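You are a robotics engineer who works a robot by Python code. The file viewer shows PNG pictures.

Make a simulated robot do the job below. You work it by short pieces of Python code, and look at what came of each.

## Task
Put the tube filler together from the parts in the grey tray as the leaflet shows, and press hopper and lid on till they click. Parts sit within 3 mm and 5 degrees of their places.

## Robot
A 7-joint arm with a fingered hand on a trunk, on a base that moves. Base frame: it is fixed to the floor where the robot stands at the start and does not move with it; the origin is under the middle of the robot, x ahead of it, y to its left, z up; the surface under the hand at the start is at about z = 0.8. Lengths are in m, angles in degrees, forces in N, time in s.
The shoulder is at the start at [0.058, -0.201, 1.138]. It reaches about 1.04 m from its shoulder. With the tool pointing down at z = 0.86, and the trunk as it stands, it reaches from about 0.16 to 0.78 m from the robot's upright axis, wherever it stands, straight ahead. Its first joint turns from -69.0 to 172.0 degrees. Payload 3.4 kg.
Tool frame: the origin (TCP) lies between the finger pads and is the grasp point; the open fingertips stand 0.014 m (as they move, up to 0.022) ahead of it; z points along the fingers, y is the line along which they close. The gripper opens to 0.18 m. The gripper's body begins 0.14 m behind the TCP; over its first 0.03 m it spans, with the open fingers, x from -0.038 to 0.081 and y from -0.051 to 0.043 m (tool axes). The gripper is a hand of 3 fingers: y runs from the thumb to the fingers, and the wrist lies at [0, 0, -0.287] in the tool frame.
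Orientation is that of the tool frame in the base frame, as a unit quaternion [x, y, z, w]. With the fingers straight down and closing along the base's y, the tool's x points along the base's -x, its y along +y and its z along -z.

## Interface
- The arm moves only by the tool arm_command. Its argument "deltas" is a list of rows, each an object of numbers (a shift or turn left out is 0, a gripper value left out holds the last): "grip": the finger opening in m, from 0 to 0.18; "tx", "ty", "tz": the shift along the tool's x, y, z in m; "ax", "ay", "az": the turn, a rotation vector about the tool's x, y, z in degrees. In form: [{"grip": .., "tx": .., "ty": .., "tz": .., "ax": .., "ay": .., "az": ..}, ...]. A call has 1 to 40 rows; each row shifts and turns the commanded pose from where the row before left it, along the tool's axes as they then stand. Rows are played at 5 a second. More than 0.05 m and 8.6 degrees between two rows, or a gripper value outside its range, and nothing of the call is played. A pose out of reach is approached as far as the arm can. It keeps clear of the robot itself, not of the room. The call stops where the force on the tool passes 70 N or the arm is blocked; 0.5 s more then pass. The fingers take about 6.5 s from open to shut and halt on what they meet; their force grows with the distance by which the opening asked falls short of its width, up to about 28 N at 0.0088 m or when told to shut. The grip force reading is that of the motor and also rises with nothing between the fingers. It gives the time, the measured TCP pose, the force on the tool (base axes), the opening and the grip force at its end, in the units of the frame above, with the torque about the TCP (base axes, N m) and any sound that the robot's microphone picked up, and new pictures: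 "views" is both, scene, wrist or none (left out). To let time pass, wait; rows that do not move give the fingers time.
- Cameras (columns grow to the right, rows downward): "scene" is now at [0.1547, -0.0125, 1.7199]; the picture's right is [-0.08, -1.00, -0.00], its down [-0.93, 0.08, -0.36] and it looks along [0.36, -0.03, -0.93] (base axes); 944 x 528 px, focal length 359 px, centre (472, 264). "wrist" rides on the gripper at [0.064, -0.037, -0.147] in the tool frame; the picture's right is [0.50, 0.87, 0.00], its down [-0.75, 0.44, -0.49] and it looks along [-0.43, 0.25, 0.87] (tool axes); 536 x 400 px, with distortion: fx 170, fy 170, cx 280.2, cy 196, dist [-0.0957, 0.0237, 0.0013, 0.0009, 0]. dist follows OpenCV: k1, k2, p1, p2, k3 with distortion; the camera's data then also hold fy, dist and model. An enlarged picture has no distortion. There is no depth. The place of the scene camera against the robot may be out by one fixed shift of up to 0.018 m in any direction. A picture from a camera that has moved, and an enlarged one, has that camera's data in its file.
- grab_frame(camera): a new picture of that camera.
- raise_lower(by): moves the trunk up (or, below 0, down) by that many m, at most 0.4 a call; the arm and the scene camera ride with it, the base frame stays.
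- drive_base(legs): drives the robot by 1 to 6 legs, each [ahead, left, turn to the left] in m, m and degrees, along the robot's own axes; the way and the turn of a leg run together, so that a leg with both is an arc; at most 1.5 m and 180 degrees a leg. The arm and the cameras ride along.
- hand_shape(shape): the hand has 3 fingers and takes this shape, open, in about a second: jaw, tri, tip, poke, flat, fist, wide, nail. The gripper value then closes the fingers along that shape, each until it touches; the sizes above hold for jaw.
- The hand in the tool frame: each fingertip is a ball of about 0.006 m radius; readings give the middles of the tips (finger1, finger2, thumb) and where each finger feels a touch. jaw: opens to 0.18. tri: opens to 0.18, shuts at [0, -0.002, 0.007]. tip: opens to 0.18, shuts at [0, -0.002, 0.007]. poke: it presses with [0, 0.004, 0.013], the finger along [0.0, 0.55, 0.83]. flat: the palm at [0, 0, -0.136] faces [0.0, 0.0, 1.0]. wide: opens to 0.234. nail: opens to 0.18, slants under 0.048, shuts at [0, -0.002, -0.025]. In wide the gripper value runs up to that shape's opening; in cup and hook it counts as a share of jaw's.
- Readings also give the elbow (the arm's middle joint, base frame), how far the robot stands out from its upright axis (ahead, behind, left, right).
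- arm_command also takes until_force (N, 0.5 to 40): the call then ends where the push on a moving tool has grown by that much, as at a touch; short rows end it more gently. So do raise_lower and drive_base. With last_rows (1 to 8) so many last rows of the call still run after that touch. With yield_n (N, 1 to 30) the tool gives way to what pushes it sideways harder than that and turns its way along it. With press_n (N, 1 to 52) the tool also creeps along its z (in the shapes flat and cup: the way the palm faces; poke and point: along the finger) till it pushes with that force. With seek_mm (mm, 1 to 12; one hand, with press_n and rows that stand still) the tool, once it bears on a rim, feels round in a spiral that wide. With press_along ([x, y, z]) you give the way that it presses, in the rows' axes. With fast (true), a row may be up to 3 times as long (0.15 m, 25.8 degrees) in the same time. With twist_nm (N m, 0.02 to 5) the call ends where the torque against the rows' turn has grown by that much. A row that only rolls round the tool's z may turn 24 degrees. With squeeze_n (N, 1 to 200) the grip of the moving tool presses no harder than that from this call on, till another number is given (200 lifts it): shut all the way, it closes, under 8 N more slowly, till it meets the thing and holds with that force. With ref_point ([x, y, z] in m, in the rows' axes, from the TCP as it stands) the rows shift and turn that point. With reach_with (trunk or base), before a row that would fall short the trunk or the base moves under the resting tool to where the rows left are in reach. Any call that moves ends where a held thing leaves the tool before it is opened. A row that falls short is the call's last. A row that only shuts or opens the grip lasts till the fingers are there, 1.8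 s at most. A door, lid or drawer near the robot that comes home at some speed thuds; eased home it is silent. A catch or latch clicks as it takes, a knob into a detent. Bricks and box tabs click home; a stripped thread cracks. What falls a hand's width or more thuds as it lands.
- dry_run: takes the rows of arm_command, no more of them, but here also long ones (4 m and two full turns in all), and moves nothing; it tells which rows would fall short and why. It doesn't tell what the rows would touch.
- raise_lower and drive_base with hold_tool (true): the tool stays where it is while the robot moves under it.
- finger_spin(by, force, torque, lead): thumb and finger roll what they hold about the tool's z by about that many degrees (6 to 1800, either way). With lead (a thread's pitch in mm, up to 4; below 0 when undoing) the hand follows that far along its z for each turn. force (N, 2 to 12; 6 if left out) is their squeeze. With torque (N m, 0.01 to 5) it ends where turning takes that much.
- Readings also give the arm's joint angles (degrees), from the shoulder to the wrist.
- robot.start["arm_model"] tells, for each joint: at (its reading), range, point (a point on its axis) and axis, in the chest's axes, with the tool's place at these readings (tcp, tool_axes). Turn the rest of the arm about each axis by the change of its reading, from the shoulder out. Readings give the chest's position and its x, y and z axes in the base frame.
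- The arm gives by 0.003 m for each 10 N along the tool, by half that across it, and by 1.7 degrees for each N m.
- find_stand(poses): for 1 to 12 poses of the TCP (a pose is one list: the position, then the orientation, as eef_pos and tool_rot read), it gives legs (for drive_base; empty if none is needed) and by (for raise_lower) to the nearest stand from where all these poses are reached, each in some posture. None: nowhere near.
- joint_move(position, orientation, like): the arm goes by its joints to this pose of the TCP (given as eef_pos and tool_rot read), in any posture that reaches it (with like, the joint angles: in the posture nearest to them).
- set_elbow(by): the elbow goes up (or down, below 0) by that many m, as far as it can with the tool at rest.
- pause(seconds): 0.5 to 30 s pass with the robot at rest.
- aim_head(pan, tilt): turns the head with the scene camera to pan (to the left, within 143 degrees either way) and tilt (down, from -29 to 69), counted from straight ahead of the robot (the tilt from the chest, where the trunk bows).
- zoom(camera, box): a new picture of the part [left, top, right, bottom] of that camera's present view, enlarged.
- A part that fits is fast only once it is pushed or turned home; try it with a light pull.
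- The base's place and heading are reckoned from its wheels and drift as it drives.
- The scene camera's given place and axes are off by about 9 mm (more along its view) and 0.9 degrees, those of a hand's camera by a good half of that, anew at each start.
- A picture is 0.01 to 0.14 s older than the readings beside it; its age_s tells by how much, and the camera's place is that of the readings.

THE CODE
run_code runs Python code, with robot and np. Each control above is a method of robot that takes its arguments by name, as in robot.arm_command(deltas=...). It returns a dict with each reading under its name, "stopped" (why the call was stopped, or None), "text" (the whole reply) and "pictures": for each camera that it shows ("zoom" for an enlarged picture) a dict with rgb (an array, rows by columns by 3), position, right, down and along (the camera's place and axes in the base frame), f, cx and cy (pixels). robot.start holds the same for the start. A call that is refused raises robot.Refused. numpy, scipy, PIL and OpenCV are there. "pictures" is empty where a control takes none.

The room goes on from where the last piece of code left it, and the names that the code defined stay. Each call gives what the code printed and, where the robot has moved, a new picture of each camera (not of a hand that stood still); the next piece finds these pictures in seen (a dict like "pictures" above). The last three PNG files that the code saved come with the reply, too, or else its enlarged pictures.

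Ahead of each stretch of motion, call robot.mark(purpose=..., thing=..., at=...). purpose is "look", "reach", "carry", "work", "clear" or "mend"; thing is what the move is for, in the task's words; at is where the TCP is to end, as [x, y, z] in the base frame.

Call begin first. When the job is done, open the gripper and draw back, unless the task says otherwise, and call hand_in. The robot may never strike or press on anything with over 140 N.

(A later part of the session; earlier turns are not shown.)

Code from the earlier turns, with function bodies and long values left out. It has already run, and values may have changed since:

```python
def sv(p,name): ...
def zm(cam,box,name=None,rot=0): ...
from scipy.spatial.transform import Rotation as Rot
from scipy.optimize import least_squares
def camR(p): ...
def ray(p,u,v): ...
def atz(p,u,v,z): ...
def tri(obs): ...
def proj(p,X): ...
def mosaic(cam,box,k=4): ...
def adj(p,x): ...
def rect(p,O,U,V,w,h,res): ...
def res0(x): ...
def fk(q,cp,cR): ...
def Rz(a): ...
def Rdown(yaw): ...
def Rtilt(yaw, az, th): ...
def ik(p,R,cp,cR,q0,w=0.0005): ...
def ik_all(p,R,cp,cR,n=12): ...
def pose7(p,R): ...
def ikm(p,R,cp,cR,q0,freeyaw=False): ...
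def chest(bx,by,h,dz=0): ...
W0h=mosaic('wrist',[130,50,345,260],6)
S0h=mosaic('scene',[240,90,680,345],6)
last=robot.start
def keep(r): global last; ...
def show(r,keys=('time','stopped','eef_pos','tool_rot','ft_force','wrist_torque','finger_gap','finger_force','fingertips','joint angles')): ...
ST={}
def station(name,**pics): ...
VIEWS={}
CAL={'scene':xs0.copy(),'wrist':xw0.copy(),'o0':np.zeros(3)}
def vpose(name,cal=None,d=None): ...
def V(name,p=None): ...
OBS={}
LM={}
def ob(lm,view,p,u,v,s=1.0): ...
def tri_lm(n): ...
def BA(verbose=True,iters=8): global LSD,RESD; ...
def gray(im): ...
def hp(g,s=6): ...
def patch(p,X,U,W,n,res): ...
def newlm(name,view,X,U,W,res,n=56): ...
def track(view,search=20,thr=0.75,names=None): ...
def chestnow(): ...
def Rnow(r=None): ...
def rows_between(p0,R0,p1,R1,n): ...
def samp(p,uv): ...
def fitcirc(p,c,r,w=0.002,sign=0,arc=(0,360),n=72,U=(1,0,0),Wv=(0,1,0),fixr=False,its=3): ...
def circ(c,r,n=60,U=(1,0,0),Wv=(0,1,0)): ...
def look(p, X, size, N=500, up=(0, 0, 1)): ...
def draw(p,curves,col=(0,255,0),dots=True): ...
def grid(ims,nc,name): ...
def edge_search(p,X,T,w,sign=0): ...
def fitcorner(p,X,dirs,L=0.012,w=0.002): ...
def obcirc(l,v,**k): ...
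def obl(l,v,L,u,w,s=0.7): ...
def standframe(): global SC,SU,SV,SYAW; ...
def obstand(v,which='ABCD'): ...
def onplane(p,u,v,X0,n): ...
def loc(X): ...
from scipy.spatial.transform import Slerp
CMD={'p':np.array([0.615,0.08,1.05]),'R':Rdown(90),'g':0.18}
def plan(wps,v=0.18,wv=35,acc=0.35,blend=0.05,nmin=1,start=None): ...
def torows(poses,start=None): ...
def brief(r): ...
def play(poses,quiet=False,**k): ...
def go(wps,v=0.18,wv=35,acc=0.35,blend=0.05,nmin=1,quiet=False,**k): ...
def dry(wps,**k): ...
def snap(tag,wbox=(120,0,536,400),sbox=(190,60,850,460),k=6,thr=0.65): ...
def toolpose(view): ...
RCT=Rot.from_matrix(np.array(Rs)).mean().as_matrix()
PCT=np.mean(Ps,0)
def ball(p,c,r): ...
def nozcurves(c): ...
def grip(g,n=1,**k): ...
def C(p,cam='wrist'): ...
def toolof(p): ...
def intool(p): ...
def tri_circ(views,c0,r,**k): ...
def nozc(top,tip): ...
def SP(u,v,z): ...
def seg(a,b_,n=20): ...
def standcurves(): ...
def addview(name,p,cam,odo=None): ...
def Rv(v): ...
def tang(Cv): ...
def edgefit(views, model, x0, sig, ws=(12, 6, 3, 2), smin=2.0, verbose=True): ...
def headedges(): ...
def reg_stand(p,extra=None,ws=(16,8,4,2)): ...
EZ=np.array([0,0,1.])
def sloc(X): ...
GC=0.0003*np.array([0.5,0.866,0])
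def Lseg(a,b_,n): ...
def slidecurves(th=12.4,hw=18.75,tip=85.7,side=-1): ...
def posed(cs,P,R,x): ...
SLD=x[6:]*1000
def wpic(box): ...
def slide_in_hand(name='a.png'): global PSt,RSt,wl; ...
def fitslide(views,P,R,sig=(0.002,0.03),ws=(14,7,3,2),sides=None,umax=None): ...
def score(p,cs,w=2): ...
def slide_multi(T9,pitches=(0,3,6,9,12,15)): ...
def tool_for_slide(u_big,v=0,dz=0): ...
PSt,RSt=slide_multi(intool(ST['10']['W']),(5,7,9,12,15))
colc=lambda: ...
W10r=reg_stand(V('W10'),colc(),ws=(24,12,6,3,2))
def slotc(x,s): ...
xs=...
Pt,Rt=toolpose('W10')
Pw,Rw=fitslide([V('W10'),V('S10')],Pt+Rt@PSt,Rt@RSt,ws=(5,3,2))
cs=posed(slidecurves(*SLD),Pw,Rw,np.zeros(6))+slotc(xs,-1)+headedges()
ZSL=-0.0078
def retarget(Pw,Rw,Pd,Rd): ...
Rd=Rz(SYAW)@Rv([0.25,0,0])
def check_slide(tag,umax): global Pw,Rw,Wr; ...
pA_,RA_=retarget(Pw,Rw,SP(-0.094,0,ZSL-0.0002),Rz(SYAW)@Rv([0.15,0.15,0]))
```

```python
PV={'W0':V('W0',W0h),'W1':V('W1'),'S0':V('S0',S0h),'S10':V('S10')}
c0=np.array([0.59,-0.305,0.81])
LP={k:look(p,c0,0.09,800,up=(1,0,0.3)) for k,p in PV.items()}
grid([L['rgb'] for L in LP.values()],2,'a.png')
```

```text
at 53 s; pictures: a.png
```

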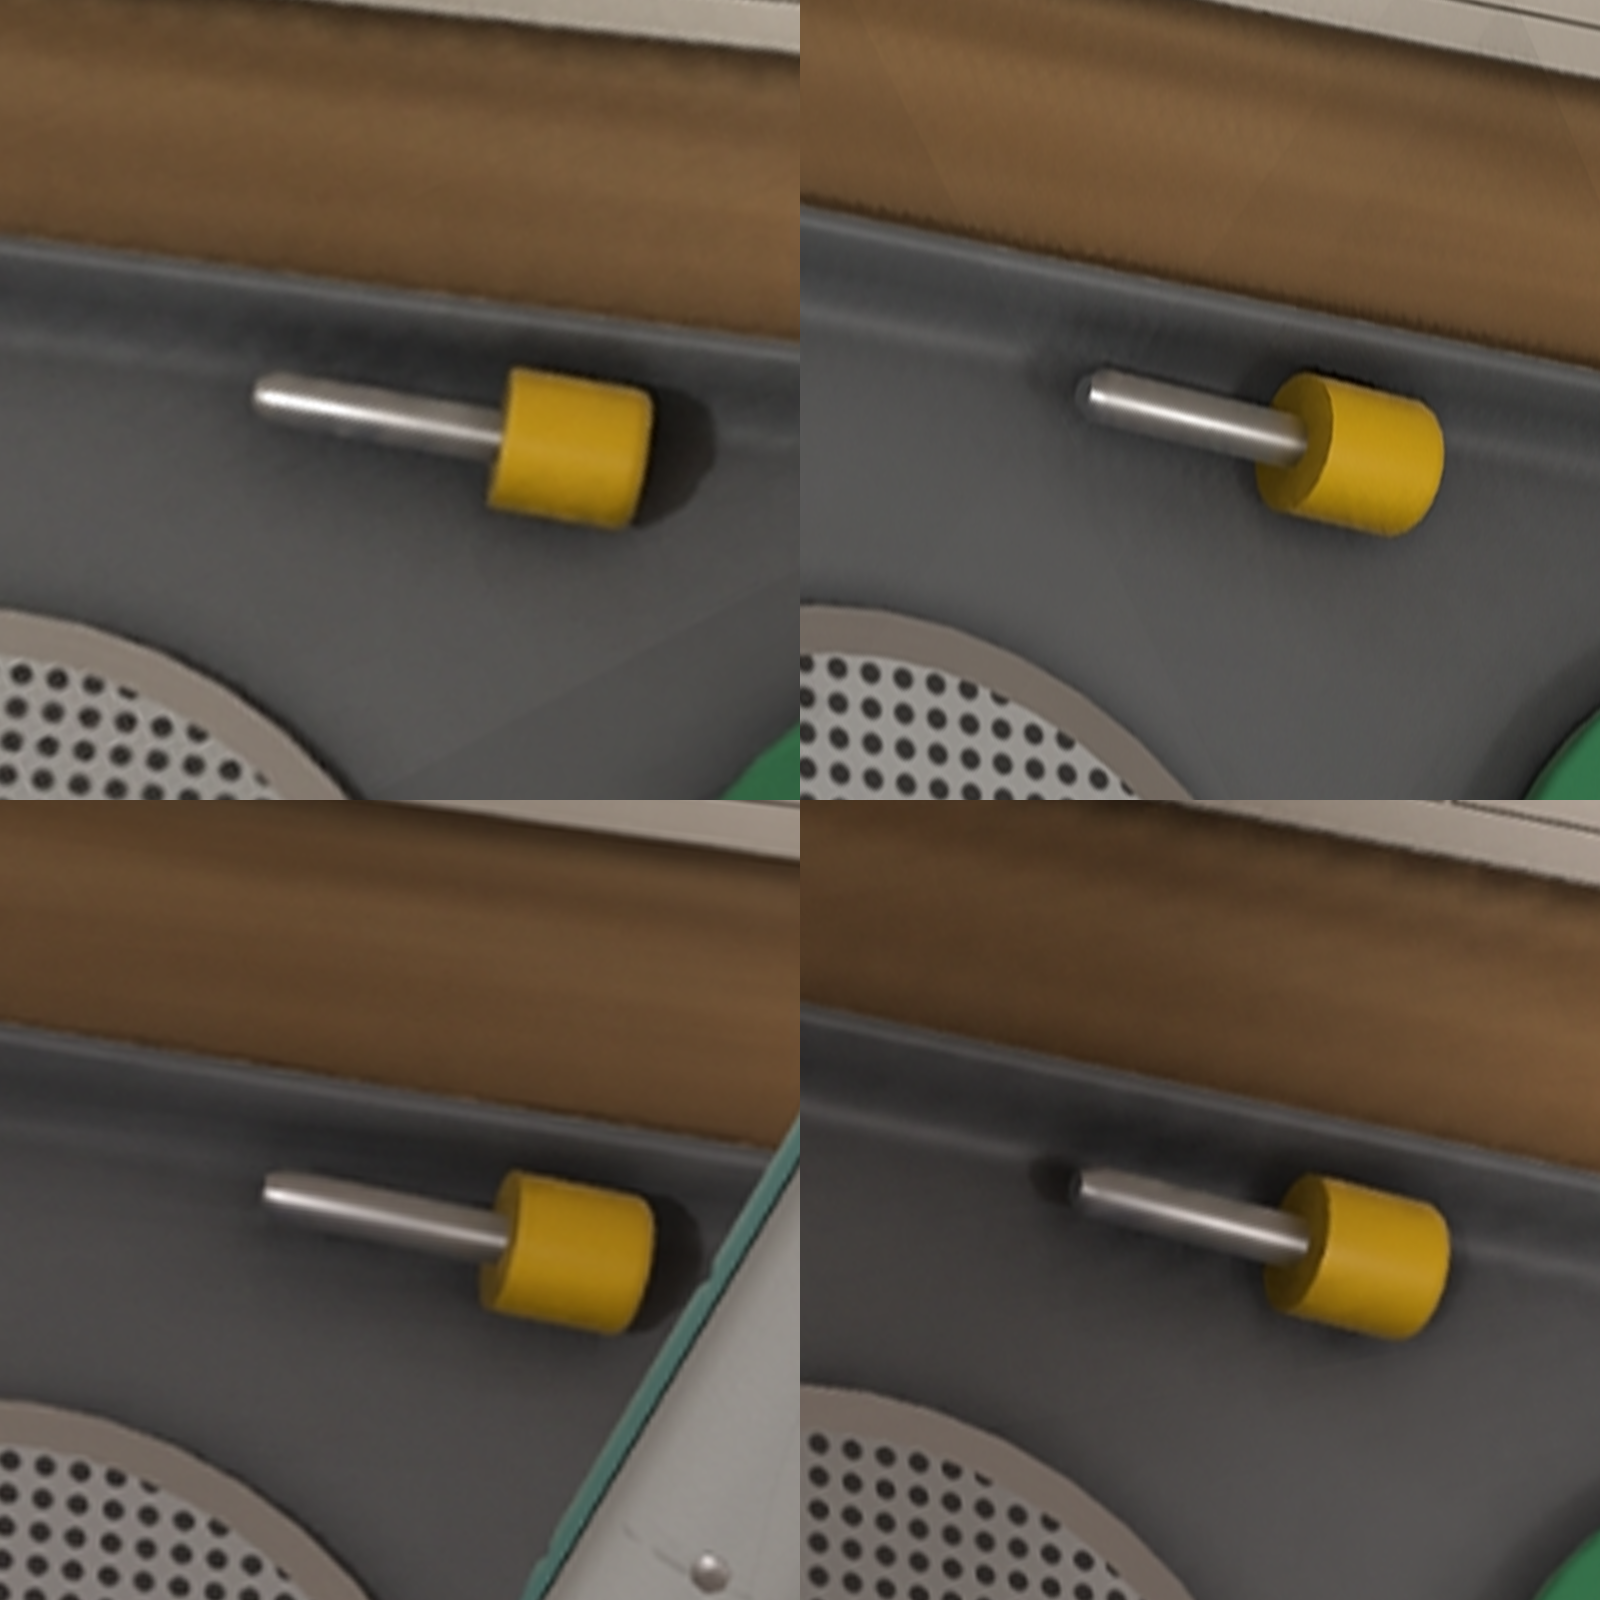

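```python
sh,e=tri([(LP['W0'],498,434),(LP['W1'],495,443),(LP['S0'],503,440),(LP['S10'],498,443)]);print(sh,e)
tp,e=tri([(LP['W0'],252,395),(LP['W1'],283,393),(LP['S0'],263,393),(LP['S10'],272,390)]);print(tp,e,np.linalg.norm(tp-sh))
def unit(v): return np.array(v,float)/np.linalg.norm(v)
def cylsil(p,A,B,r,n=14):
    a=unit(B-A);out=[];d=np.array(p['position'])-A;d-=a*(d@a);D=np.linalg.norm(d);d/=D;s=np.cross(a,d);c=r/D
    for sg in(1,-1): out.append(seg(A,B,n)+r*(c*d+sg*np.sqrt(1-c*c)*s))
    return out
def halfarc(p,Cc,a,r,toward,n=16,span=75):
    d=np.array(p['position'])-Cc;d=unit(d-a*(d@a))*(1 if toward else -1);s=np.cross(a,d);t=np.radians(np.linspace(-span,span,n))
    return Cc+r*(np.outer(np.cos(t),d)+np.outer(np.sin(t),s))
def pincurves(p,S,a,rh=0.008,lh=0.016,rs=0.003,ls=0.028):
    front=(np.array(p['position'])-S)@a>0
    cs=cylsil(p,S-a*0.001,S-a*(lh-0.002),rh)+cylsil(p,S+a*0.002,S+a*(ls-0.004),rs,20)
    cs.append(halfarc(p,S,a,rh,True))
    cs.append(halfarc(p,S-a*(lh-0.0003),a,rh-0.0005,front))
    return cs
def dirv(az,el): return np.array([np.cos(el)*np.cos(az),np.cos(el)*np.sin(az),np.sin(el)])
a0=unit(tp-sh);pv=list(PV.values())
x,sd=edgefit(pv,lambda x,k:pincurves(pv[k],x[:3],dirv(x[3],x[4]),x[5],x[6],x[7]),list(sh)+[np.arctan2(a0[1],a0[0]),np.arcsin(a0[2]),0.008,0.016,0.003],[0.001]*3+[0.03]*2+[0.0005]*3,ws=(3,2,2))
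PINS=x[:3].copy();PINA=dirv(x[3],x[4]);print(PINS,np.degrees(x[3:5]),x[5:]*1000)
# tray rim: outer silhouette line
TY=-5.85;TU=Rz(TY)[:,0];TV=Rz(TY)[:,1]
for z in (0.808,0.812,0.816,0.82):
    print(z,[np.round([(atz(LP[k],*uv,z)-(PINS-PINA*0.008))@TU*1000 for uv in uvs],1) for k,uvs in dict(W0=[(0,238),(799,340)],W1=[(0,205),(799,372)],S0=[(0,222),(740,348)],S10=[(0,205),(799,372)]).items()])
Lt=[look(V(v),c,0.08,700) for v,c in (('W8',[0.47,-0.035,0.81]),('W4',[0.63,-0.065,0.81]),('W3',[0.63,-0.065,0.81]),('W2',[0.63,-0.065,0.81]))]
grid([L['rgb'] for L in Lt],2,'a.png')
```

```text
[ 0.5848 -0.3159  0.8117] [0.0003, 0.0001, 0.0003, 0.0001]
[ 0.5894 -0.2883  0.8116] [0.0002, 0.0001, 0.0003, 0.0003] 0.027912840089371588
edgefit n [83, 98, 79, 85] med 0.19 inl 0.99 sd [ 0.09  0.21  0.22  9.35 16.84  0.04  0.18  0.05]
[ 0.585  -0.3156  0.8113] [81.8763  3.5353] [ 7.9233 16.2503  2.9079]
0.808 [array([20.3, 18.4]), array([20.7, 17.3]), array([20.7, 17.7]), array([20.7, 18.3])]
0.812 [array([18.1, 16.3]), array([18.6, 15.3]), array([18.6, 15.6]), array([18.4, 16. ])]
0.816 [array([16. , 14.1]), array([16.6, 13.3]), array([16.4, 13.5]), array([16.1, 13.8])]
0.82 [array([13.9, 12. ]), array([14.5, 11.3]), array([14.3, 11.4]), array([13.9, 11.5])]
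at 53 s; pictures: a.png
```

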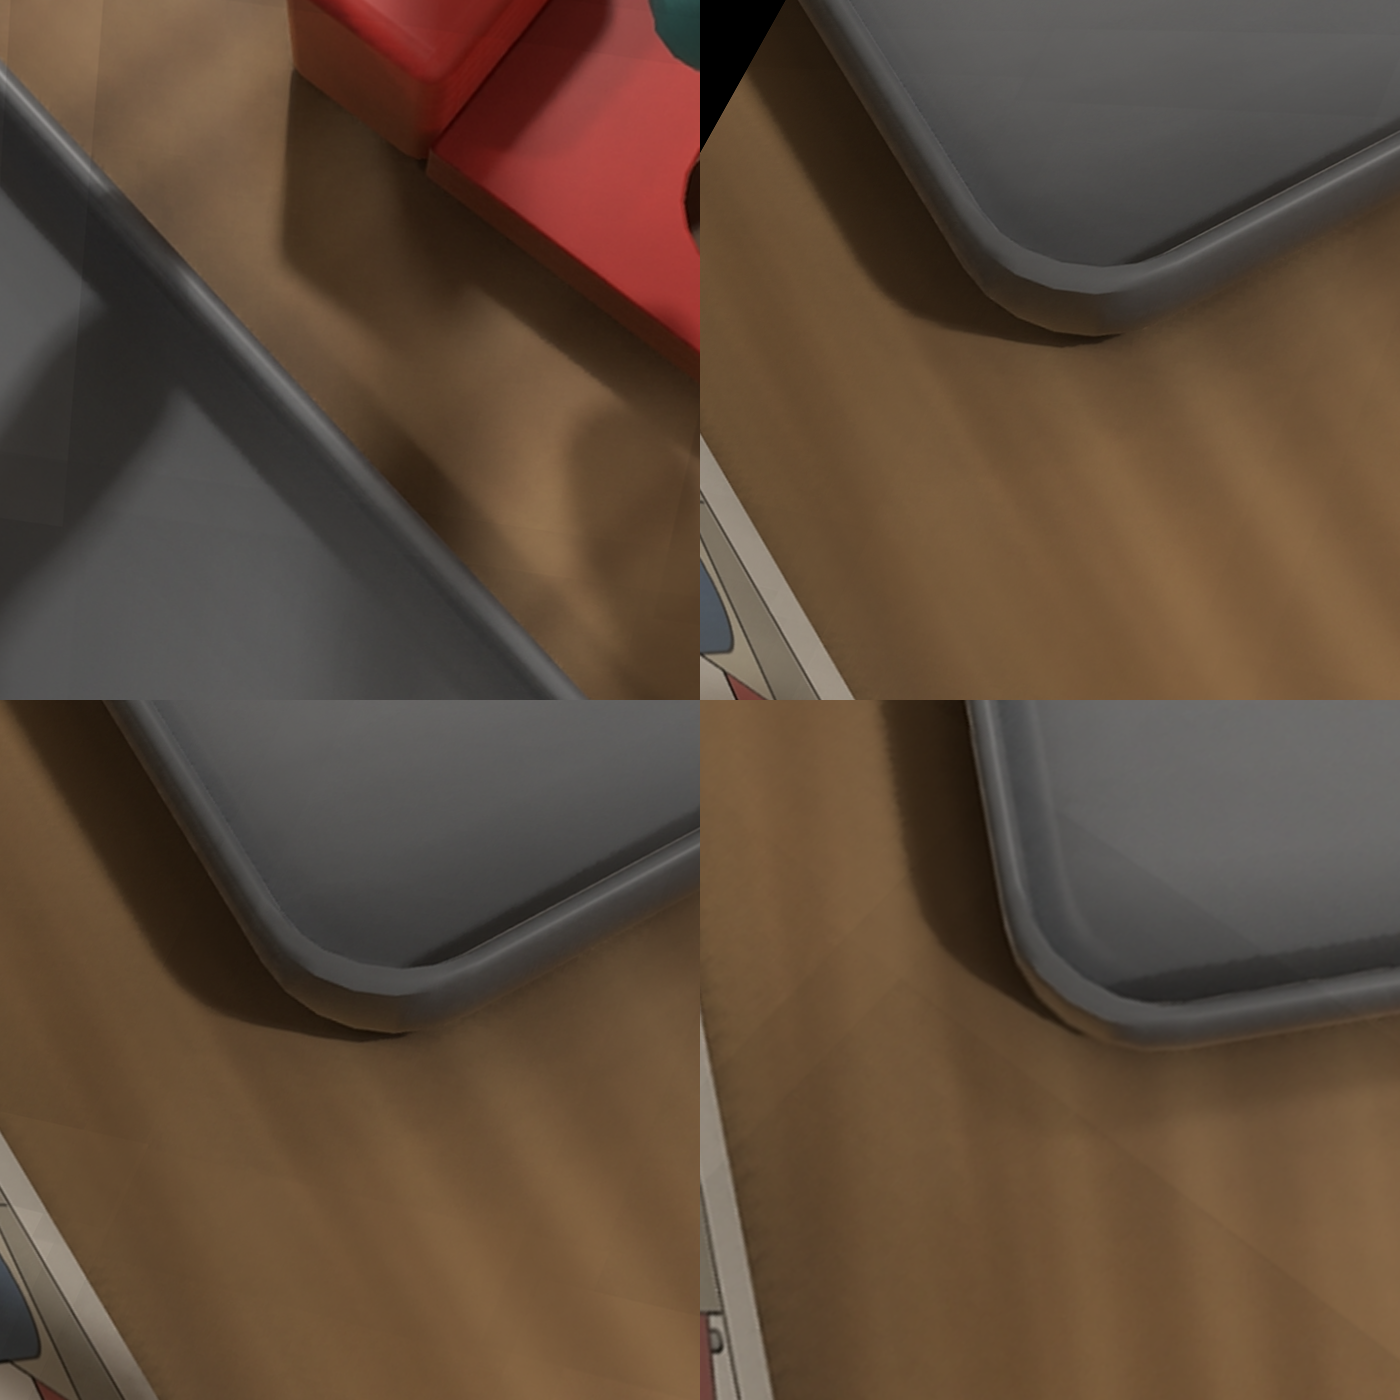

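```python
TY=-7.3;TU=Rz(TY)[:,0];TV=Rz(TY)[:,1];HC=PINS-PINA*0.008
for z in (0.808,0.811,0.814,0.817):
    print(z,'left wall',[np.round([(atz(Lt[k],*uv,z)-HC)@TV*1000 for uv in uvs],1) for k,uvs in {0:[(0,62),(588,699)],1:[(699,135),(460,258)],2:[(699,132),(440,263)],3:[(699,268),(450,303)]}.items()])
    print(z,'far wall',[np.round([(atz(Lt[k],*uv,z)-HC)@TU*1000 for uv in uvs],1) for k,uvs in {1:[(88,5),(265,265)],2:[(103,0),(255,250)],3:[(265,0),(305,230)]}.items()])
ims=[rect(p,HC*[1,1,0]+TU*0.05+TV*0.30+[0,0,0.812],-TV,-TU,0.47,0.12,0.00025)[0] for p in (PV['W0'],PV['S10'],V('W2'),V('W4'))]
grid(ims,1,'a.png')
```

```text
0.808 left wall [array([264.9, 264.7]), array([258.1, 257.8]), array([258.5, 257.5]), array([259.3, 258.4])]
0.808 far wall [array([17.3, 15.7]), array([15.6, 15.8]), array([15.4, 15.5])]
0.811 left wall [array([264.7, 264.5]), array([259.3, 259. ]), array([259.6, 258.6]), array([259.9, 259.1])]
0.811 far wall [array([17.9, 16.3]), array([16.2, 16.4]), array([15.5, 15.6])]
0.814 left wall [array([264.5, 264.3]), array([260.4, 260.2]), array([260.6, 259.6]), array([260.6, 259.7])]
0.814 far wall [array([18.5, 16.9]), array([16.7, 16.9]), array([15.6, 15.7])]
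0.817 left wall [array([264.4, 264.2]), array([261.6, 261.4]), array([261.6, 260.6]), array([261.3, 260.4])]
0.817 far wall [array([19.1, 17.5]), array([17.2, 17.4]), array([15.7, 15.8])]
at 53 s; pictures: a.png
```

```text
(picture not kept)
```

```python
PAZ=np.degrees(np.arctan2(PINA[1],PINA[0]));PINA=Rz(PAZ)[:,0];HC=PINS-PINA*0.008;HC[2]=0.811
def Rpick(k=0): return Rdown(PAZ-90+120*k)
def Rins(az,k=0):
    z=Rz(az)[:,0];y=np.array([0,0,-1.]);R=np.c_[np.cross(y,z),y,z];return R@Rpick(0).T@Rpick(k)
cp,cR=chestnow()
def simpath(ps,q0,every=4):
    q=np.array(q0,float)
    for i,(p,R,g) in enumerate(ps):
        q,e,ea,pts=ik(p,R,cp,cR,q,w=0.0005)
        if i%every==0 or i==len(ps)-1: print(i,np.round(q),round(e,4),round(ea,1),'elbow',np.round(pts[3],2),'wrist',np.round(pts[5],2))
    return q
HOLE=SP(0.0555,0,-0.0084)
for k in (0,1,-1):
    q,e,m,pts=ikm(HC+[0,0,0.01],Rpick(k),cp,cR,np.array([130,80,-120,80,-70,70,0.]));print('pick',k,np.round(q),round(e,3),round(m))
    for az in (100,115,130):
        for q0 in ([110,50,-100,70,0,70,0.],[110,50,-100,70,150,-70,0.]):
            q,e,m,pts=ikm(HOLE+[0,0,0.04],Rins(az,k),cp,cR,np.array(q0));print('   ins',az,np.round(q),round(e,3),round(m),np.round(pts[3],2))
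p0=CMD['p'];Rroll=Rv(-12*np.cross(EZ,PINA))@Rpick(0);print(Rroll[:,2],Rroll[:,1])
w=[(p0+[0,0,0.06],),([0.52,0.0,1.0],),(HC+[-0.005,0.02,0.10],Rroll),(HC+[0.005,0.015,0.04],)]
dry(w);q=simpath(plan(w),last['joint angles'])
```

```text
pick 0 [ 82.  93. -81.  73. -87.  84.  95.] 0.0 31
   ins 100 [ 49.  49. -56.  98. -28.  43. -92.] 0.0 46 [ 0.37 -0.18  0.95]
   ins 100 [ 42.  46. -32. 113. 127. -46. 122.] 0.0 31 [ 0.36 -0.17  0.92]
   ins 115 [ 60.  44. -64.  83. -23.  63. -96.] 0.0 52 [ 0.41 -0.13  0.97]
   ins 115 [ 46.  33. -24.  97. 127. -73. 119.] 0.0 37 [ 0.38 -0.09  0.9 ]
   ins 130 [  73.   35.  -79.   65.  -15.   83. -102.] 0.0 32 [ 0.45 -0.07  1.  ]
   ins 130 [ 59.  28. -33.  77. 136. -90. 111.] 0.0 25 [ 0.43 -0.05  0.94]
pick 1 [ 82.  93. -81.  73. -87.  84. -25.] 0.0 31
   ins 100 [ 77.  57. -96. 106.  11.  35. 116.] 0.0 38 [ 0.4  -0.2   1.05]
   ins 100 [ 41.  45. -31. 113. 126. -46.   3.] 0.0 31 [ 0.35 -0.17  0.92]
   ins 115 [  83.   49. -101.   88.    5.   58.  124.] 0.0 46 [ 0.44 -0.15  1.06]
   ins 115 [ 45.  32. -23.  97. 126. -73.  -0.] 0.0 38 [ 0.38 -0.09  0.9 ]
   ins 130 [  85.   37. -103.   69.    2.   81.  127.] 0.0 34 [ 0.47 -0.08  1.06]
   ins 130 [ 59.  28. -32.  77. 136. -90.  -9.] 0.0 25 [ 0.43 -0.04  0.94]
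pick -1 [  84.   93.  -82.   73.  -87.   84. -145.] 0.0 27
   ins 100 [ 70.  57. -86. 104.   2.  36.   4.] 0.0 40 [ 0.4  -0.2   1.03]
   ins 100 [  41.   45.  -30.  113.  125.  -47. -117.] 0.0 31 [ 0.35 -0.17  0.92]
   ins 115 [ 76.  48. -90.  87.  -3.  59.  10.] 0.0 56 [ 0.43 -0.15  1.04]
   ins 115 [  45.   31.  -21.   97.  125.  -75. -119.] 0.0 39 [ 0.38 -0.09  0.89]
   ins 130 [ 82.  37. -97.  68.  -2.  81.  10.] 0.0 34 [ 0.46 -0.08  1.05]
   ins 130 [  58.   28.  -32.   77.  135.  -90. -128.] 0.0 25 [ 0.43 -0.04  0.94]
[ 0.0294  0.2058 -0.9781] [0.1382 0.9683 0.2079]
31 every row is in reach
fingertips at the last pose, as now bent (base frame): [[0.585, -0.299, 0.85], [0.597, -0.301, 0.85], [0.587, -0.328, 0.841]]
0 [ 129.   11. -109.   94.  -66.   80.  106.] 0.0 0.0 elbow [0.43 0.09 1.33] wrist [0.38 0.43 1.26]
4 [ 134.   22. -108.  100.  -65.   85.  102.] 0.0 0.0 elbow [0.43 0.01 1.35] wrist [0.4  0.36 1.31]
8 [ 136.   43. -112.  112.  -70.   87.   93.] 0.0 0.0 elbow [ 0.41 -0.13  1.32] wrist [0.43 0.23 1.3 ]
12 [ 139.   64. -115.  115.  -76.   94.   77.] 0.0 0.0 elbow [ 0.35 -0.25  1.26] wrist [0.47 0.09 1.29]
16 [ 142.   81. -117.  110.  -83.  101.   70.] 0.0 0.0 elbow [ 0.29 -0.31  1.19] wrist [ 0.5  -0.03  1.27]
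20 [ 141.   91. -118.   99.  -86.  103.   78.] 0.0 0.0 elbow [ 0.25 -0.33  1.15] wrist [ 0.54 -0.15  1.25]
24 [ 141.   96. -118.   83.  -87.  103.   86.] 0.0 0.0 elbow [ 0.22 -0.34  1.12] wrist [ 0.56 -0.27  1.22]
28 [ 138.   96. -124.   68.  -84.   95.   90.] 0.0 0.0 elbow [ 0.22 -0.34  1.12] wrist [ 0.58 -0.37  1.16]
30 [ 136.   95. -127.   66.  -81.   91.   88.] 0.0 0.0 elbow [ 0.23 -0.34  1.12] wrist [ 0.58 -0.37  1.13]
at 53 s; pictures: scene, wrist
```

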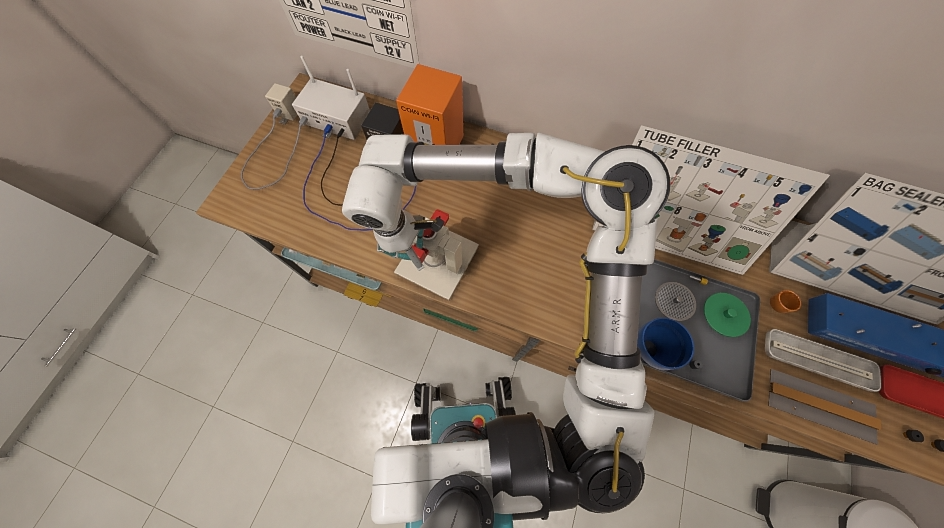

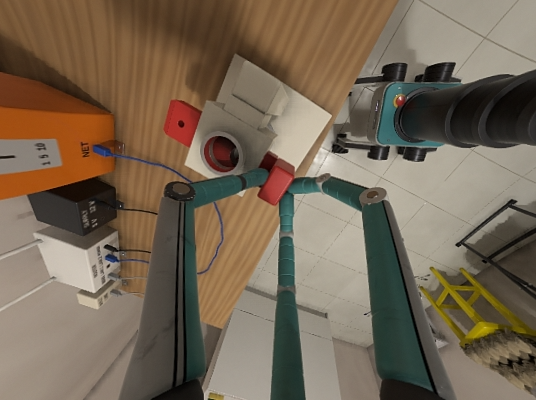

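```python
PX=np.cross(PINA,EZ)   # toward the wall
print(PX)
def tip_tool(g,az): r=g/2+0.0064;return GC+np.array([r*np.cos(np.radians(az)),r*np.sin(np.radians(az)),0.007])
gR=0.039
th0=HC+PX*0.0068+EZ*0.0128+PINA*0.001
Hroll=th0+EZ*0.018-Rroll@tip_tool(gR,270)
w=[(p0+[0,0,0.06],),([0.52,0.0,1.0],),(Hroll+[-0.005,0.015,0.06],Rroll),(Hroll,)]
w[1]=([0.52,0.0,1.0],Slerp([0,1],Rot.from_matrix([CMD['R'],Rroll]))(0.55).as_matrix())
dry(w+[(HC+[-0.02,0,0.01],Rpick(0)),(HC+[-0.03,0.02,0.12],),(HOLE+[0.03,-0.08,0.09],Rins(128)),(HOLE+[0,0,0.04],)])
robot.mark(purpose='clear',thing='slide',at=[float(a) for a in p0+[0,0,0.06]])
r=grip(gR)
if 'touch' not in r:
    robot.mark(purpose='reach',thing='pin',at=[float(a) for a in Hroll-EZ*0.018])
    r=go(w,v=0.24)
    za=zm('wrist',[200,110,340,230],'a.png');zb=zm('scene',[390,195,480,275],'b.png')
```

```text
[ 0.99   -0.1413  0.    ]
28 would fall short: row 20, 21, 22, 23, 24, 25, 26, 27, 28 (row 20: joint 3, 6 at its end (1 is at the shoulder); short by 0.037 m and 9.0 degrees; another posture of the arm reaches the last pose; with reach_with the robot looks for a place from which the rows are in reach)
fingertips at the last pose, as now bent (base frame): [[0.539, 0.397, 0.978], [0.53, 0.389, 0.978], [0.532, 0.395, 1.008]]
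time: 54.5
eef_pos: [0.4183, 0.419, 0.9679]
tool_rot: [-0.621, 0.781, -0.057, 0.034]
ft_force: [-0.5, -1.2, -1.1]
mean force: [-0.06, -0.11, -0.36]
wrist_torque: [-0.02, 0.02, -0.04]
finger_gap: 0.0395
finger_force: 0.1
shape: jaw
fingertips: [[0.0228, 0.0136, 0.007], [-0.0234, 0.0128, 0.0078], [-0.0004, -0.026, 0.0071]]
joint angles: [129.1, 10.2, -109.6, 94.4, -66.4, 79.4, 106.9]
elbow: [0.4309, 0.0911, 1.3313]
joints allow a turn about the tool's z of: [90.0, -280.0]
stopped None | cmd [0.4182 0.4194 0.968 ] err mm [ 0.1 -0.4 -0.1] deg [ 0.1   0.   -0.31] chest [0.0277, 0.209, 1.14]
time: 59.8
eef_pos: [0.5944, -0.3017, 0.8552]
tool_rot: [0.07, 0.992, 0.103, 0.009]
ft_force: [0.2, 0.4, 0.5]
wrist_torque: [0.0, 0.0, -0.01]
finger_gap: 0.0392
finger_force: 0.0
shape: jaw
fingertips: [[0.0228, 0.0136, 0.007], [-0.0217, 0.0133, 0.0075], [-0.0004, -0.026, 0.0071]]
joint angles: [128.4, 94.2, -118.8, 68.8, -81.2, 90.7, 90.9]
elbow: [0.2225, -0.3393, 1.1255]
joints allow a turn about the tool's z of: [80.0, -260.0]
stopped None | cmd [ 0.5942 -0.3002  0.854 ] err mm [ 0.2 -1.5  1.2] deg [-0.16 -0.18  0.03] chest [0.0272, 0.2034, 1.1398]
3.16 times; it has an f, cx and cy of its own
6.60 times; it has an f, cx and cy of its own
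at 60 s; pictures: scene, wrist, a.png, b.png
```

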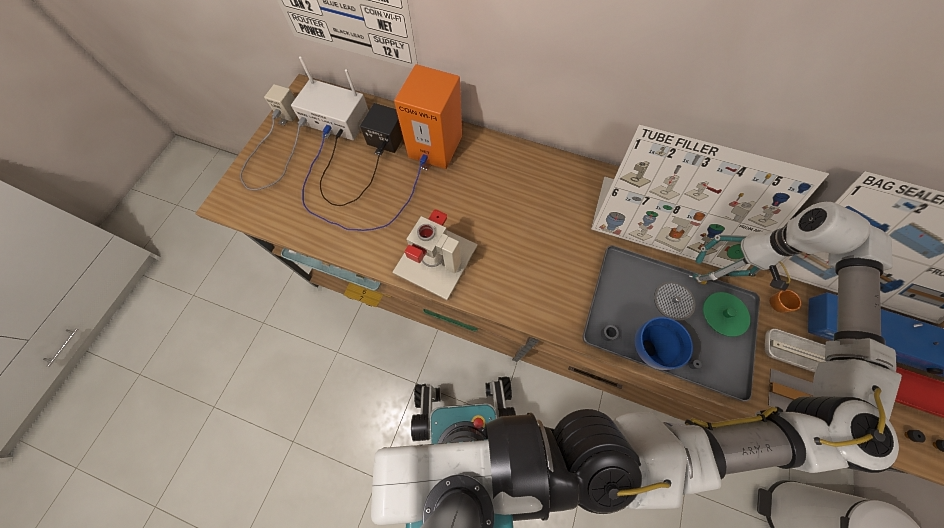

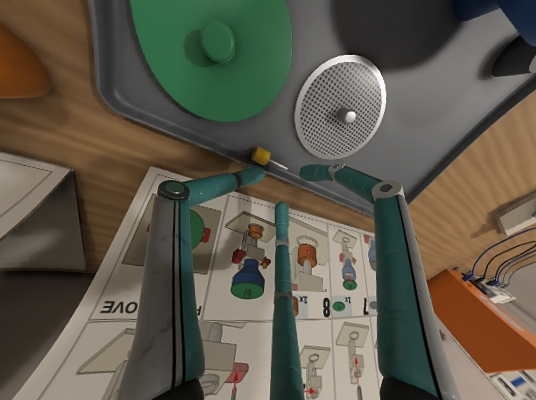

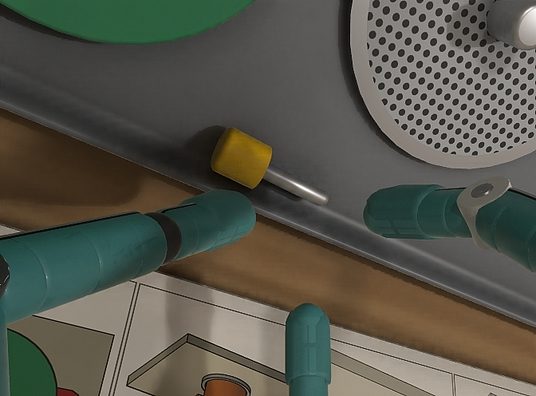

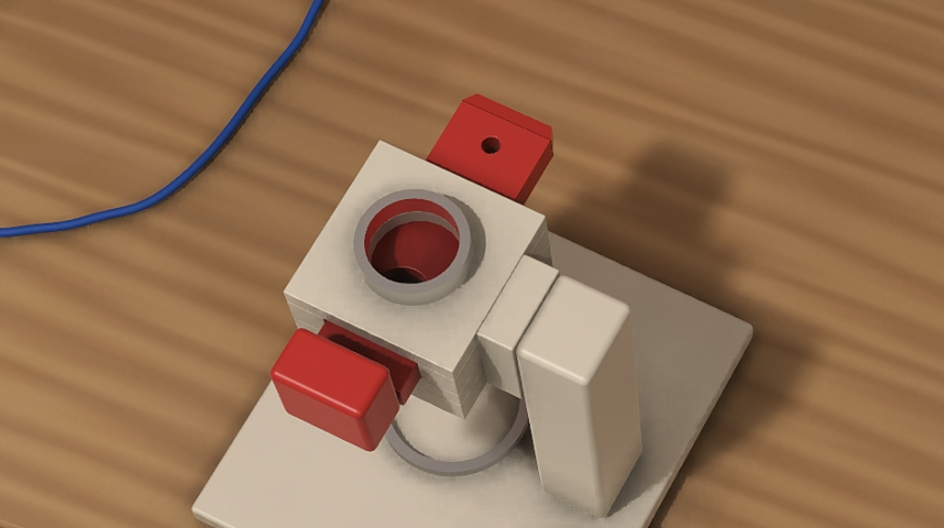

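```python
snap('13',wbox=(0,0,536,400),sbox=(330,120,850,420))
obstand('S13');obcirc('col','S13');obcirc('m4','S13');BA(False);standframe()
for v in ('W13','S13'): print(v,np.round(VIEWS[v]['d']*np.r_[[1000]*3,[57.3]*3],2))
print(CAL)
c,rr,e=fitcirc(V('S13'),HOLE,0.0035);print('hole',loc(c),rr)
def fitpin(pv,S,a,sig=(0.002,0.05),ws=(10,5,3,2),lev=None):
    az,el=np.arctan2(a[1],a[0]),np.arcsin(a[2])
    x,sd=edgefit(pv,lambda x,k:pincurves(pv[k],x[:3],dirv(x[3],x[4])),list(S)+[az,el],[sig[0],sig[0],lev or sig[0],sig[1],0.005 if lev else sig[1]],ws=ws)
    print('pin',x[:3],np.degrees(x[3:5]));return x[:3].copy(),dirv(x[3],x[4])
PINS,a_=fitpin([V('W13'),V('W0',W0h),V('W1'),V('S10')],PINS,PINA)
Pt,Rt=toolpose('W13');print(Pt,CMD['p'])
tips=[Pt+Rt@tip_tool(gR,a) for a in (30,150,270)]
HC=PINS-a_*0.008
print('thumb rel',[(tips[2]-HC)@u*1000 for u in (PX,PINA,EZ)])
La=look(V('W13'),PINS+[0,0,0.01],0.09,900,up=(1,0,0.3));Lb=look(V('S13'),PINS+[0,0,0.01],0.09,900,up=(1,0,0.3))
grid([draw(L,pincurves(L,PINS,a_)+[ball(L,t,0.006) for t in tips]) for L in (La,Lb)],2,'a.png')
```

```text
W 33
S 66
S13 A [ 0.4 -0. ] 0.02 61.2 | S13 B [ 0.4 -0.2] 0.02 64.3 | S13 C [ 0.4 -0.1] 0.02 49.9 | S13 D [ 0.5 -0.1] 0.02 45.1 | 
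col S13 [ 0.1 -0.2  0. ] 17.06 0.03
m4 S13 [ 0.1 -0.1  0. ] 12.88 0.03
stand [0.4825 0.4035 0.9556] -13.534653733601509 0.06976638361623785 0.06976959615564053 collar [0.4827 0.4035 0.9659]
W13 [ 0.3   0.16 -0.83 -0.01 -0.   -0.03]
S13 [-0.05  0.07 -0.12  0.   -0.   -0.  ]
{'scene': array([ 0.0179,  0.0046, -0.0113,  0.0084,  0.0046, -0.0101]), 'wrist': array([-0.0026, -0.0032,  0.0011, -0.0024,  0.0064,  0.0085]), 'o0': array([ 0.002 , -0.0016,  0.0022])}
hole [55.3  0.1 -8.5] 0.0035355124183564153
edgefit n [96, 85, 98, 88] med 0.21 inl 0.99 sd [0.04 0.04 0.09 3.4  7.29]
pin [ 0.5854 -0.316   0.8111] [80.6318  1.6099]
[ 0.5956 -0.3035  0.8558] [ 0.5942 -0.3002  0.854 ]
thumb rel [np.float64(8.327275200395016), np.float64(-1.888509490732863), np.float64(32.82895985806267)]
at 60 s; pictures: a.png
```

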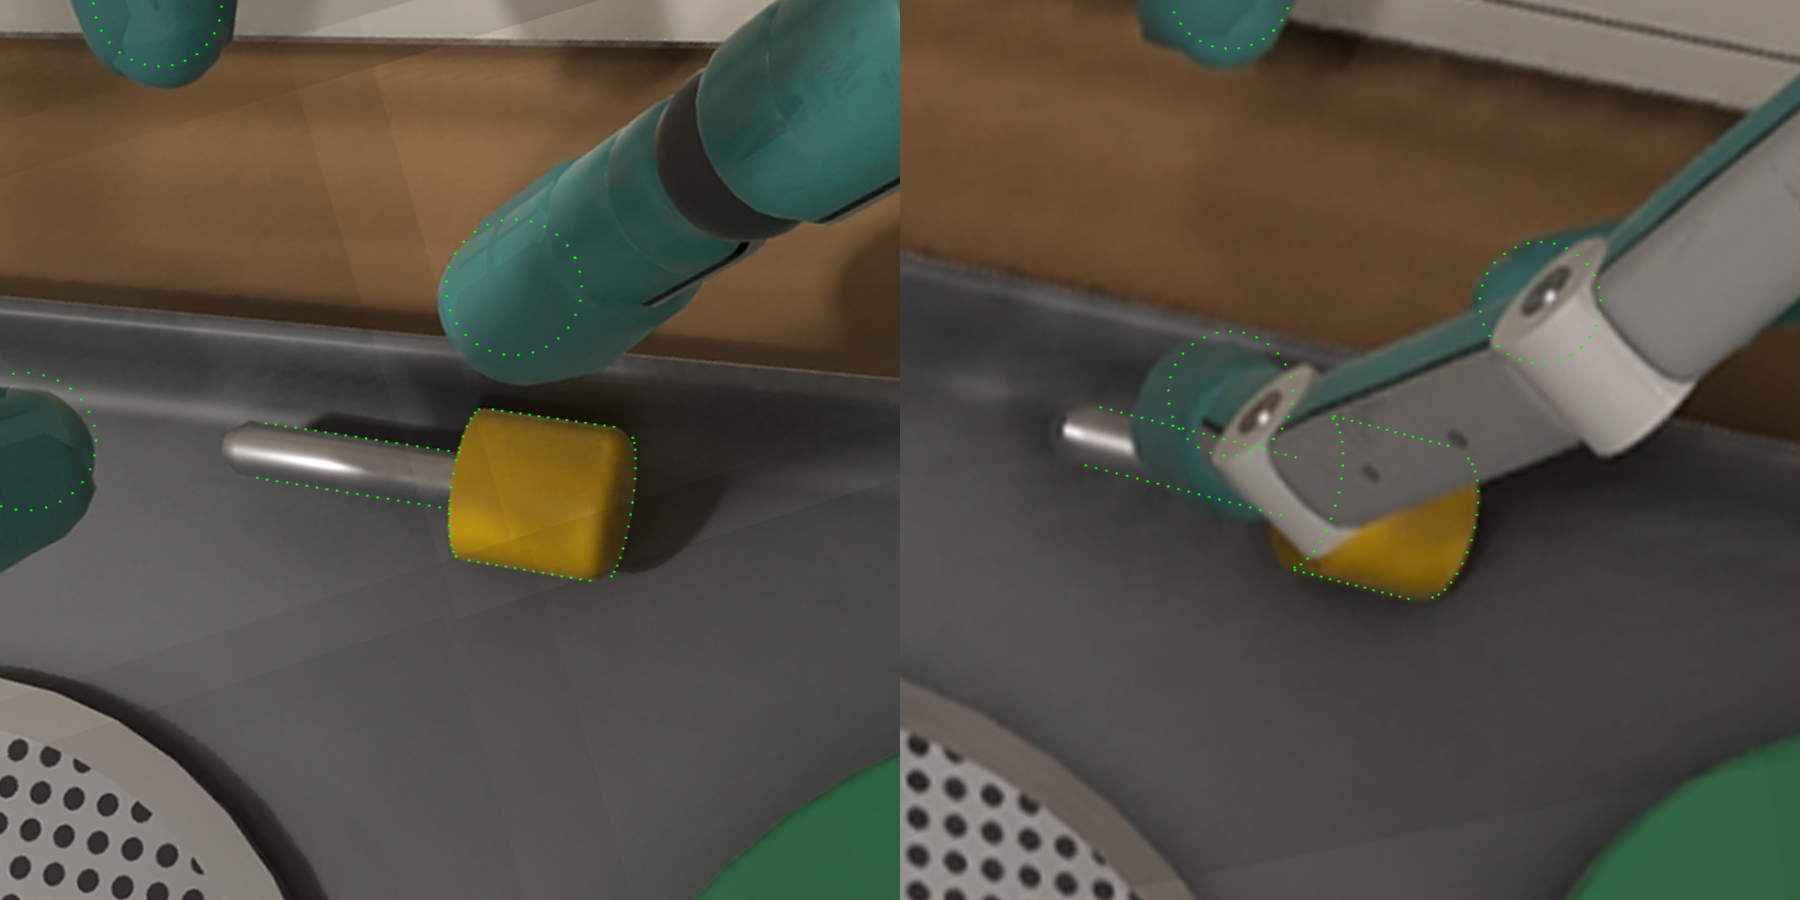

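```python
top,e=tri_circ([V('W5'),V('S5')],[SC[0]+0.001,SC[1]+0.001,1.045],0.0104);Pt5,Rt5=toolpose('W5');print(top,e,Rt5.T@(top-Pt5))
L1=look(V('W5'),top,0.03,600);L2=look(V('S5'),top,0.03,600)
P3,R3=toolpose('W3')
ims=[L1['rgb'],L2['rgb']]
for v,w_,g in (('S3','W3',0.06),('W3','W3',0.06),('S13','W13',gR),('W13','W13',gR)):
    P_,R_=toolpose(w_);L=look(V(v),P_+R_@[0,0,0.003],0.1,600);ims.append(draw(L,[ball(L,P_+R_@(tip_tool(g,a)+[0,0,0.003]),0.006) for a in (30,150,270)]))
grid(ims,3,'a.png')
```

```text
r 10.34 e 0.07
   r 10.45 e 0.06
[0.4835 0.4048 1.0456] [0.0001, 0.0001] [ 0.0001 -0.0002 -0.0082]
at 60 s; pictures: a.png
```

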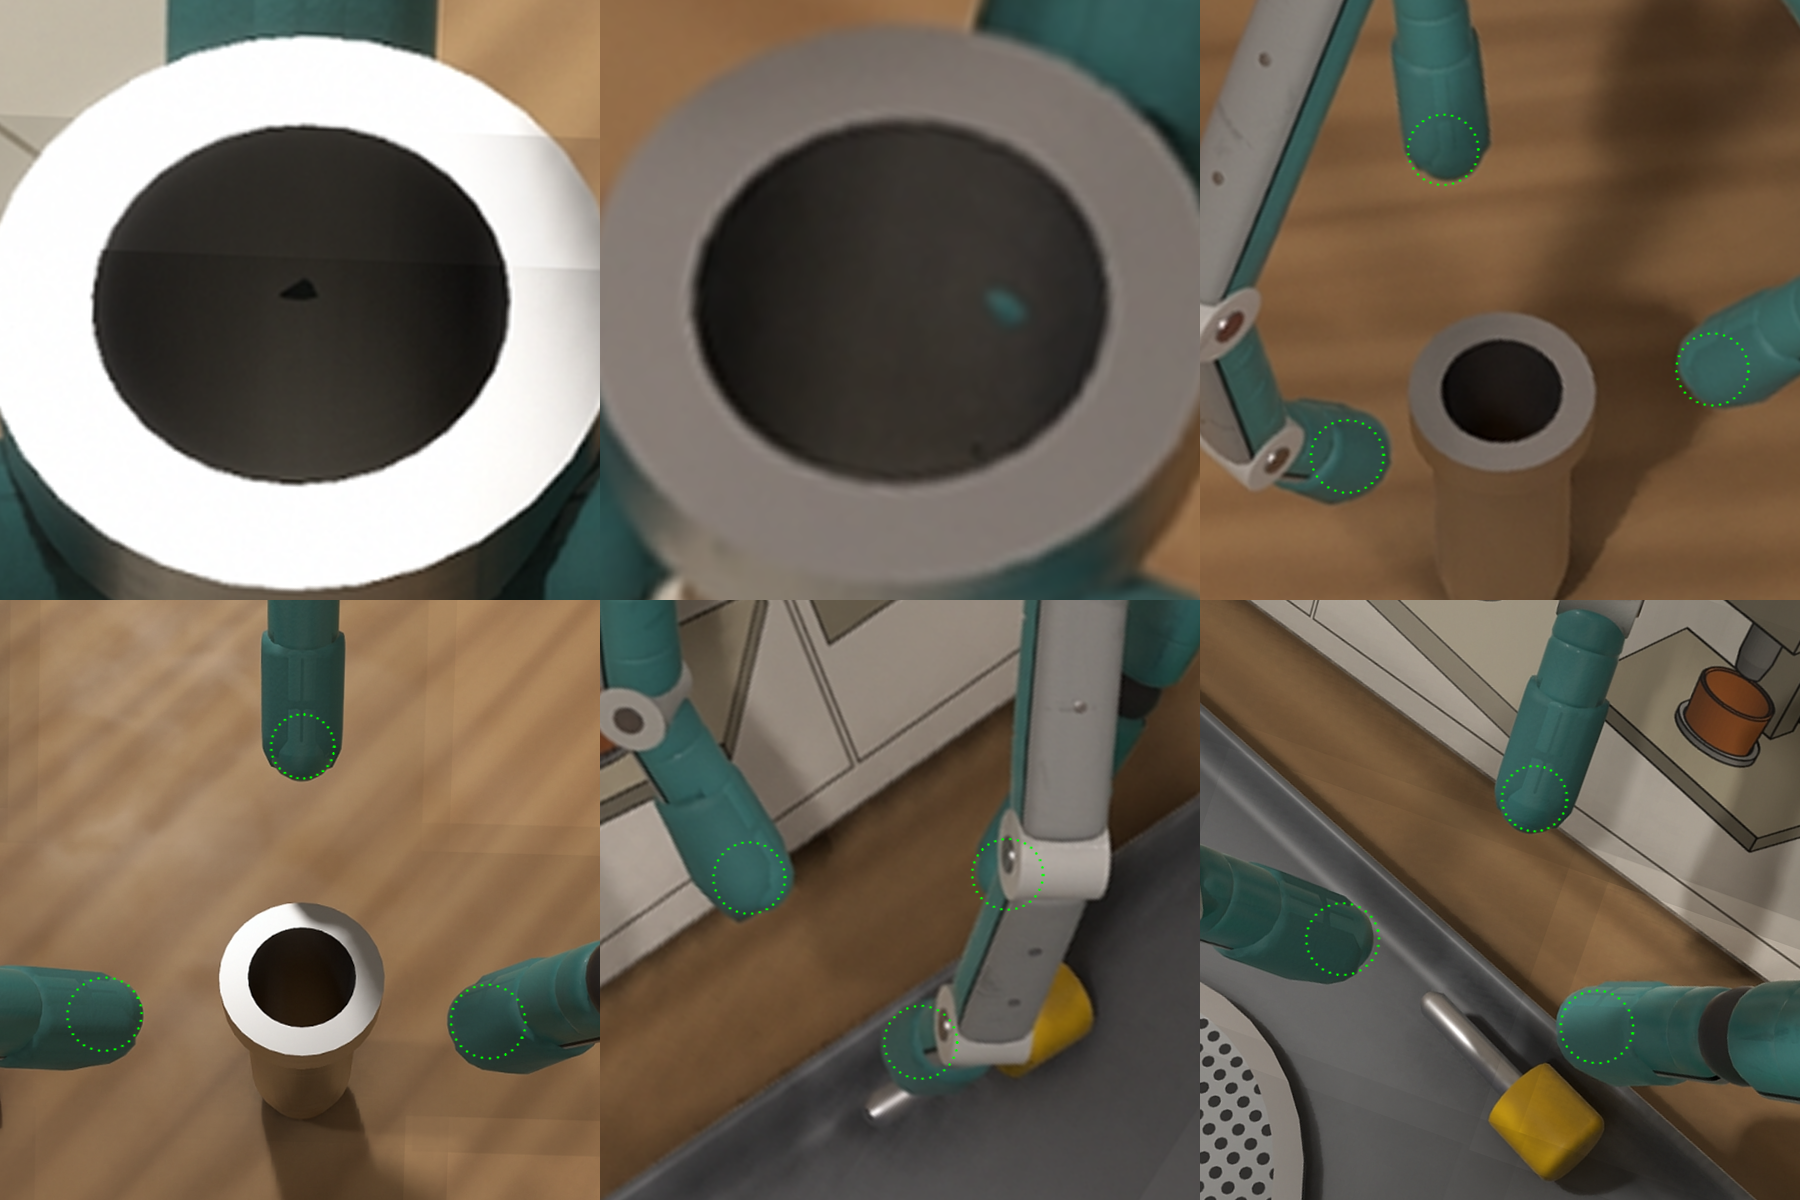

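```python
for L,uv,az in ((L1,(299,291),150),(L2,(406,306),270)):
    n=Rt5@Rz(az)[:,0];X=onplane(L,*uv,top+np.array([0.0004,0,0])+n*0.0104,n);print(Rt5.T@(X-Pt5)*1000)
for v in ['W2','W3','W4','W5','W8','W10','W13']:
    s=ST.get(v[1:],ST.get('s'+v[1:]));print(v,np.round((toolpose(v)[0]-s['r']['eef_pos'])*1000,1))
print(PCT,RCT@CAL['wrist'][:3]+PCT, LM['m2'][2],LM['m6'][2],SC[2])
```

```text
[-8.5196  5.24    9.0501]
[  0.489  -10.9559   8.4652]
W2 [ 0.1 -0.5  0.5]
W3 [-0.6 -1.1 -0. ]
W4 [1.2 0.1 0.4]
W5 [-0.4 -0.   0.6]
W8 [-0.1  0.1  1. ]
W10 [1.1 1.1 0.5]
W13 [ 1.2 -1.8  0.6]
[ 0.064  -0.0364 -0.1463] [ 0.0647 -0.0398 -0.1438] 0.8120088274870579 0.8025395032954892 0.9556382023006329
at 60 s; pictures: none, as the robot has not moved
```

```python
ZT=0.0093;GC=np.array([0.0003,0.0001,0])
def tip_tool(g,az): r=g/2+0.0064;return GC+np.array([r*np.cos(np.radians(az)),r*np.sin(np.radians(az)),ZT])
PAZ=81.0;PINA=Rz(PAZ)[:,0];PX=np.cross(PINA,EZ)
th=Pt+Rt@tip_tool(gR,270)
th0=HC+PX*0.0067+PINA*0.0015+EZ*0.0113
p1=CMD['p']+th0-th;print((th0-th)*1000)
r=go([(p1+EZ*0.008,),(p1,)],v=0.025,acc=0.05,until_force=4)
def pin_view(S,a,lev=0.0005,ws=(14,7,3,2)):
    global Pt,Rt,WP
    nm='p%d'%len(VIEWS);snap(nm,wbox=(150,40,400,330),sbox=None,thr=0.6)
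    v='W'+nm;regview(v)
    S,a=fitpin([V(v)],S,a,lev=lev,ws=ws);Pt,Rt=toolpose(v);WP=V(v)
    tips=Pt+(np.array(last['fingertips'])+GC+[0,0,ZT-0.007])@Rt.T;H=S-a*0.008
    print('tool',Pt,'tool-cmd',np.round((Pt-CMD['p'])*1000,1));print('tips rel head (wall,along,up)\n',np.round((tips-H)@np.c_[np.cross(a,EZ),a,EZ]*1000,1))
    L=look(V(v),S+[0,0,0.005],0.09,800,up=(1,0,0.3));zs=robot.zoom(camera='scene',box=[660,250,750,310])['pictures']['zoom'];L2=look(V('S13',zs),S+[0,0,0.005],0.09,800,up=(1,0,0.3))
    grid([draw(l,pincurves(l,S,a)+[ball(l,t,0.006) for t in tips]) for l in (L,L2)],2,'a.png')
    return S,a
def regview(v):
    G=[(LM[l],)+o for (l,vv),o in OBS.items() if vv==v and l in LSD and LSD[l].max()<0.004]
    X=np.array([g[0] for g in G]);xy=np.array([g[1:3] for g in G]);s=np.array([g[3] for g in G])
    def f(z):
        o,R=vpose(v,None,z*VIEWS[v]['sig']);c=(X-o)@R;return np.r_[((c[:,:2]/c[:,2:]-xy)/s[:,None]).ravel(),z]
    o=least_squares(f,np.zeros(6),loss='soft_l1');VIEWS[v]['d']=o.x*VIEWS[v]['sig'];print('reg',v,len(G),np.round(VIEWS[v]['d']*np.r_[[1000]*3,[57.3]*3],2),round(float(np.median(np.abs(o.fun))),2))
S_,a_=pin_view(PINS,PINA)
```

```text
[ -1.0262   3.1488 -19.2445]
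time: 61.6
eef_pos: [0.5946, -0.2978, 0.8379]
tool_rot: [0.07, 0.992, 0.103, 0.01]
ft_force: [1.3, -0.3, 2.1]
wrist_torque: [-0.09, 0.02, 0.03]
finger_gap: 0.0393
finger_force: 0.1
shape: jaw
fingertips: [[0.0228, 0.0136, 0.007], [-0.0217, 0.0133, 0.0075], [-0.0004, -0.0248, 0.0065]]
touch: [-, -, [0.0047, -0.0269, 0.0143]]
joint angles: [126.5, 94.4, -119.9, 69.6, -80.2, 87.8, 91.1]
elbow: [0.2244, -0.3418, 1.1236]
joints allow a turn about the tool's z of: [80.0, -260.0]
stopped None | cmd [ 0.5932 -0.297   0.8347] err mm [ 1.4 -0.8  3.2] deg [-0.16 -0.29  0.02] chest [0.027, 0.2035, 1.1398]
W 24
reg Wp20 24 [-1.31  0.96 -0.8  -0.05 -0.08 -0.02] 0.23
edgefit n [80] med 0.1 inl 0.97 sd [0.23 0.14 0.64 4.61 9.7 ]
pin [ 0.5847 -0.3158  0.8109] [80.6257  0.8826]
tool [ 0.5951 -0.2994  0.8383] tool-cmd [ 1.8 -2.4  3.6]
tips rel head (wall,along,up)
 [[-15.8  41.   21.1]
 [ 28.7  41.8  20.8]
 [  8.2   3.7  13.9]]
at 62 s; pictures: scene, wrist, a.png
```

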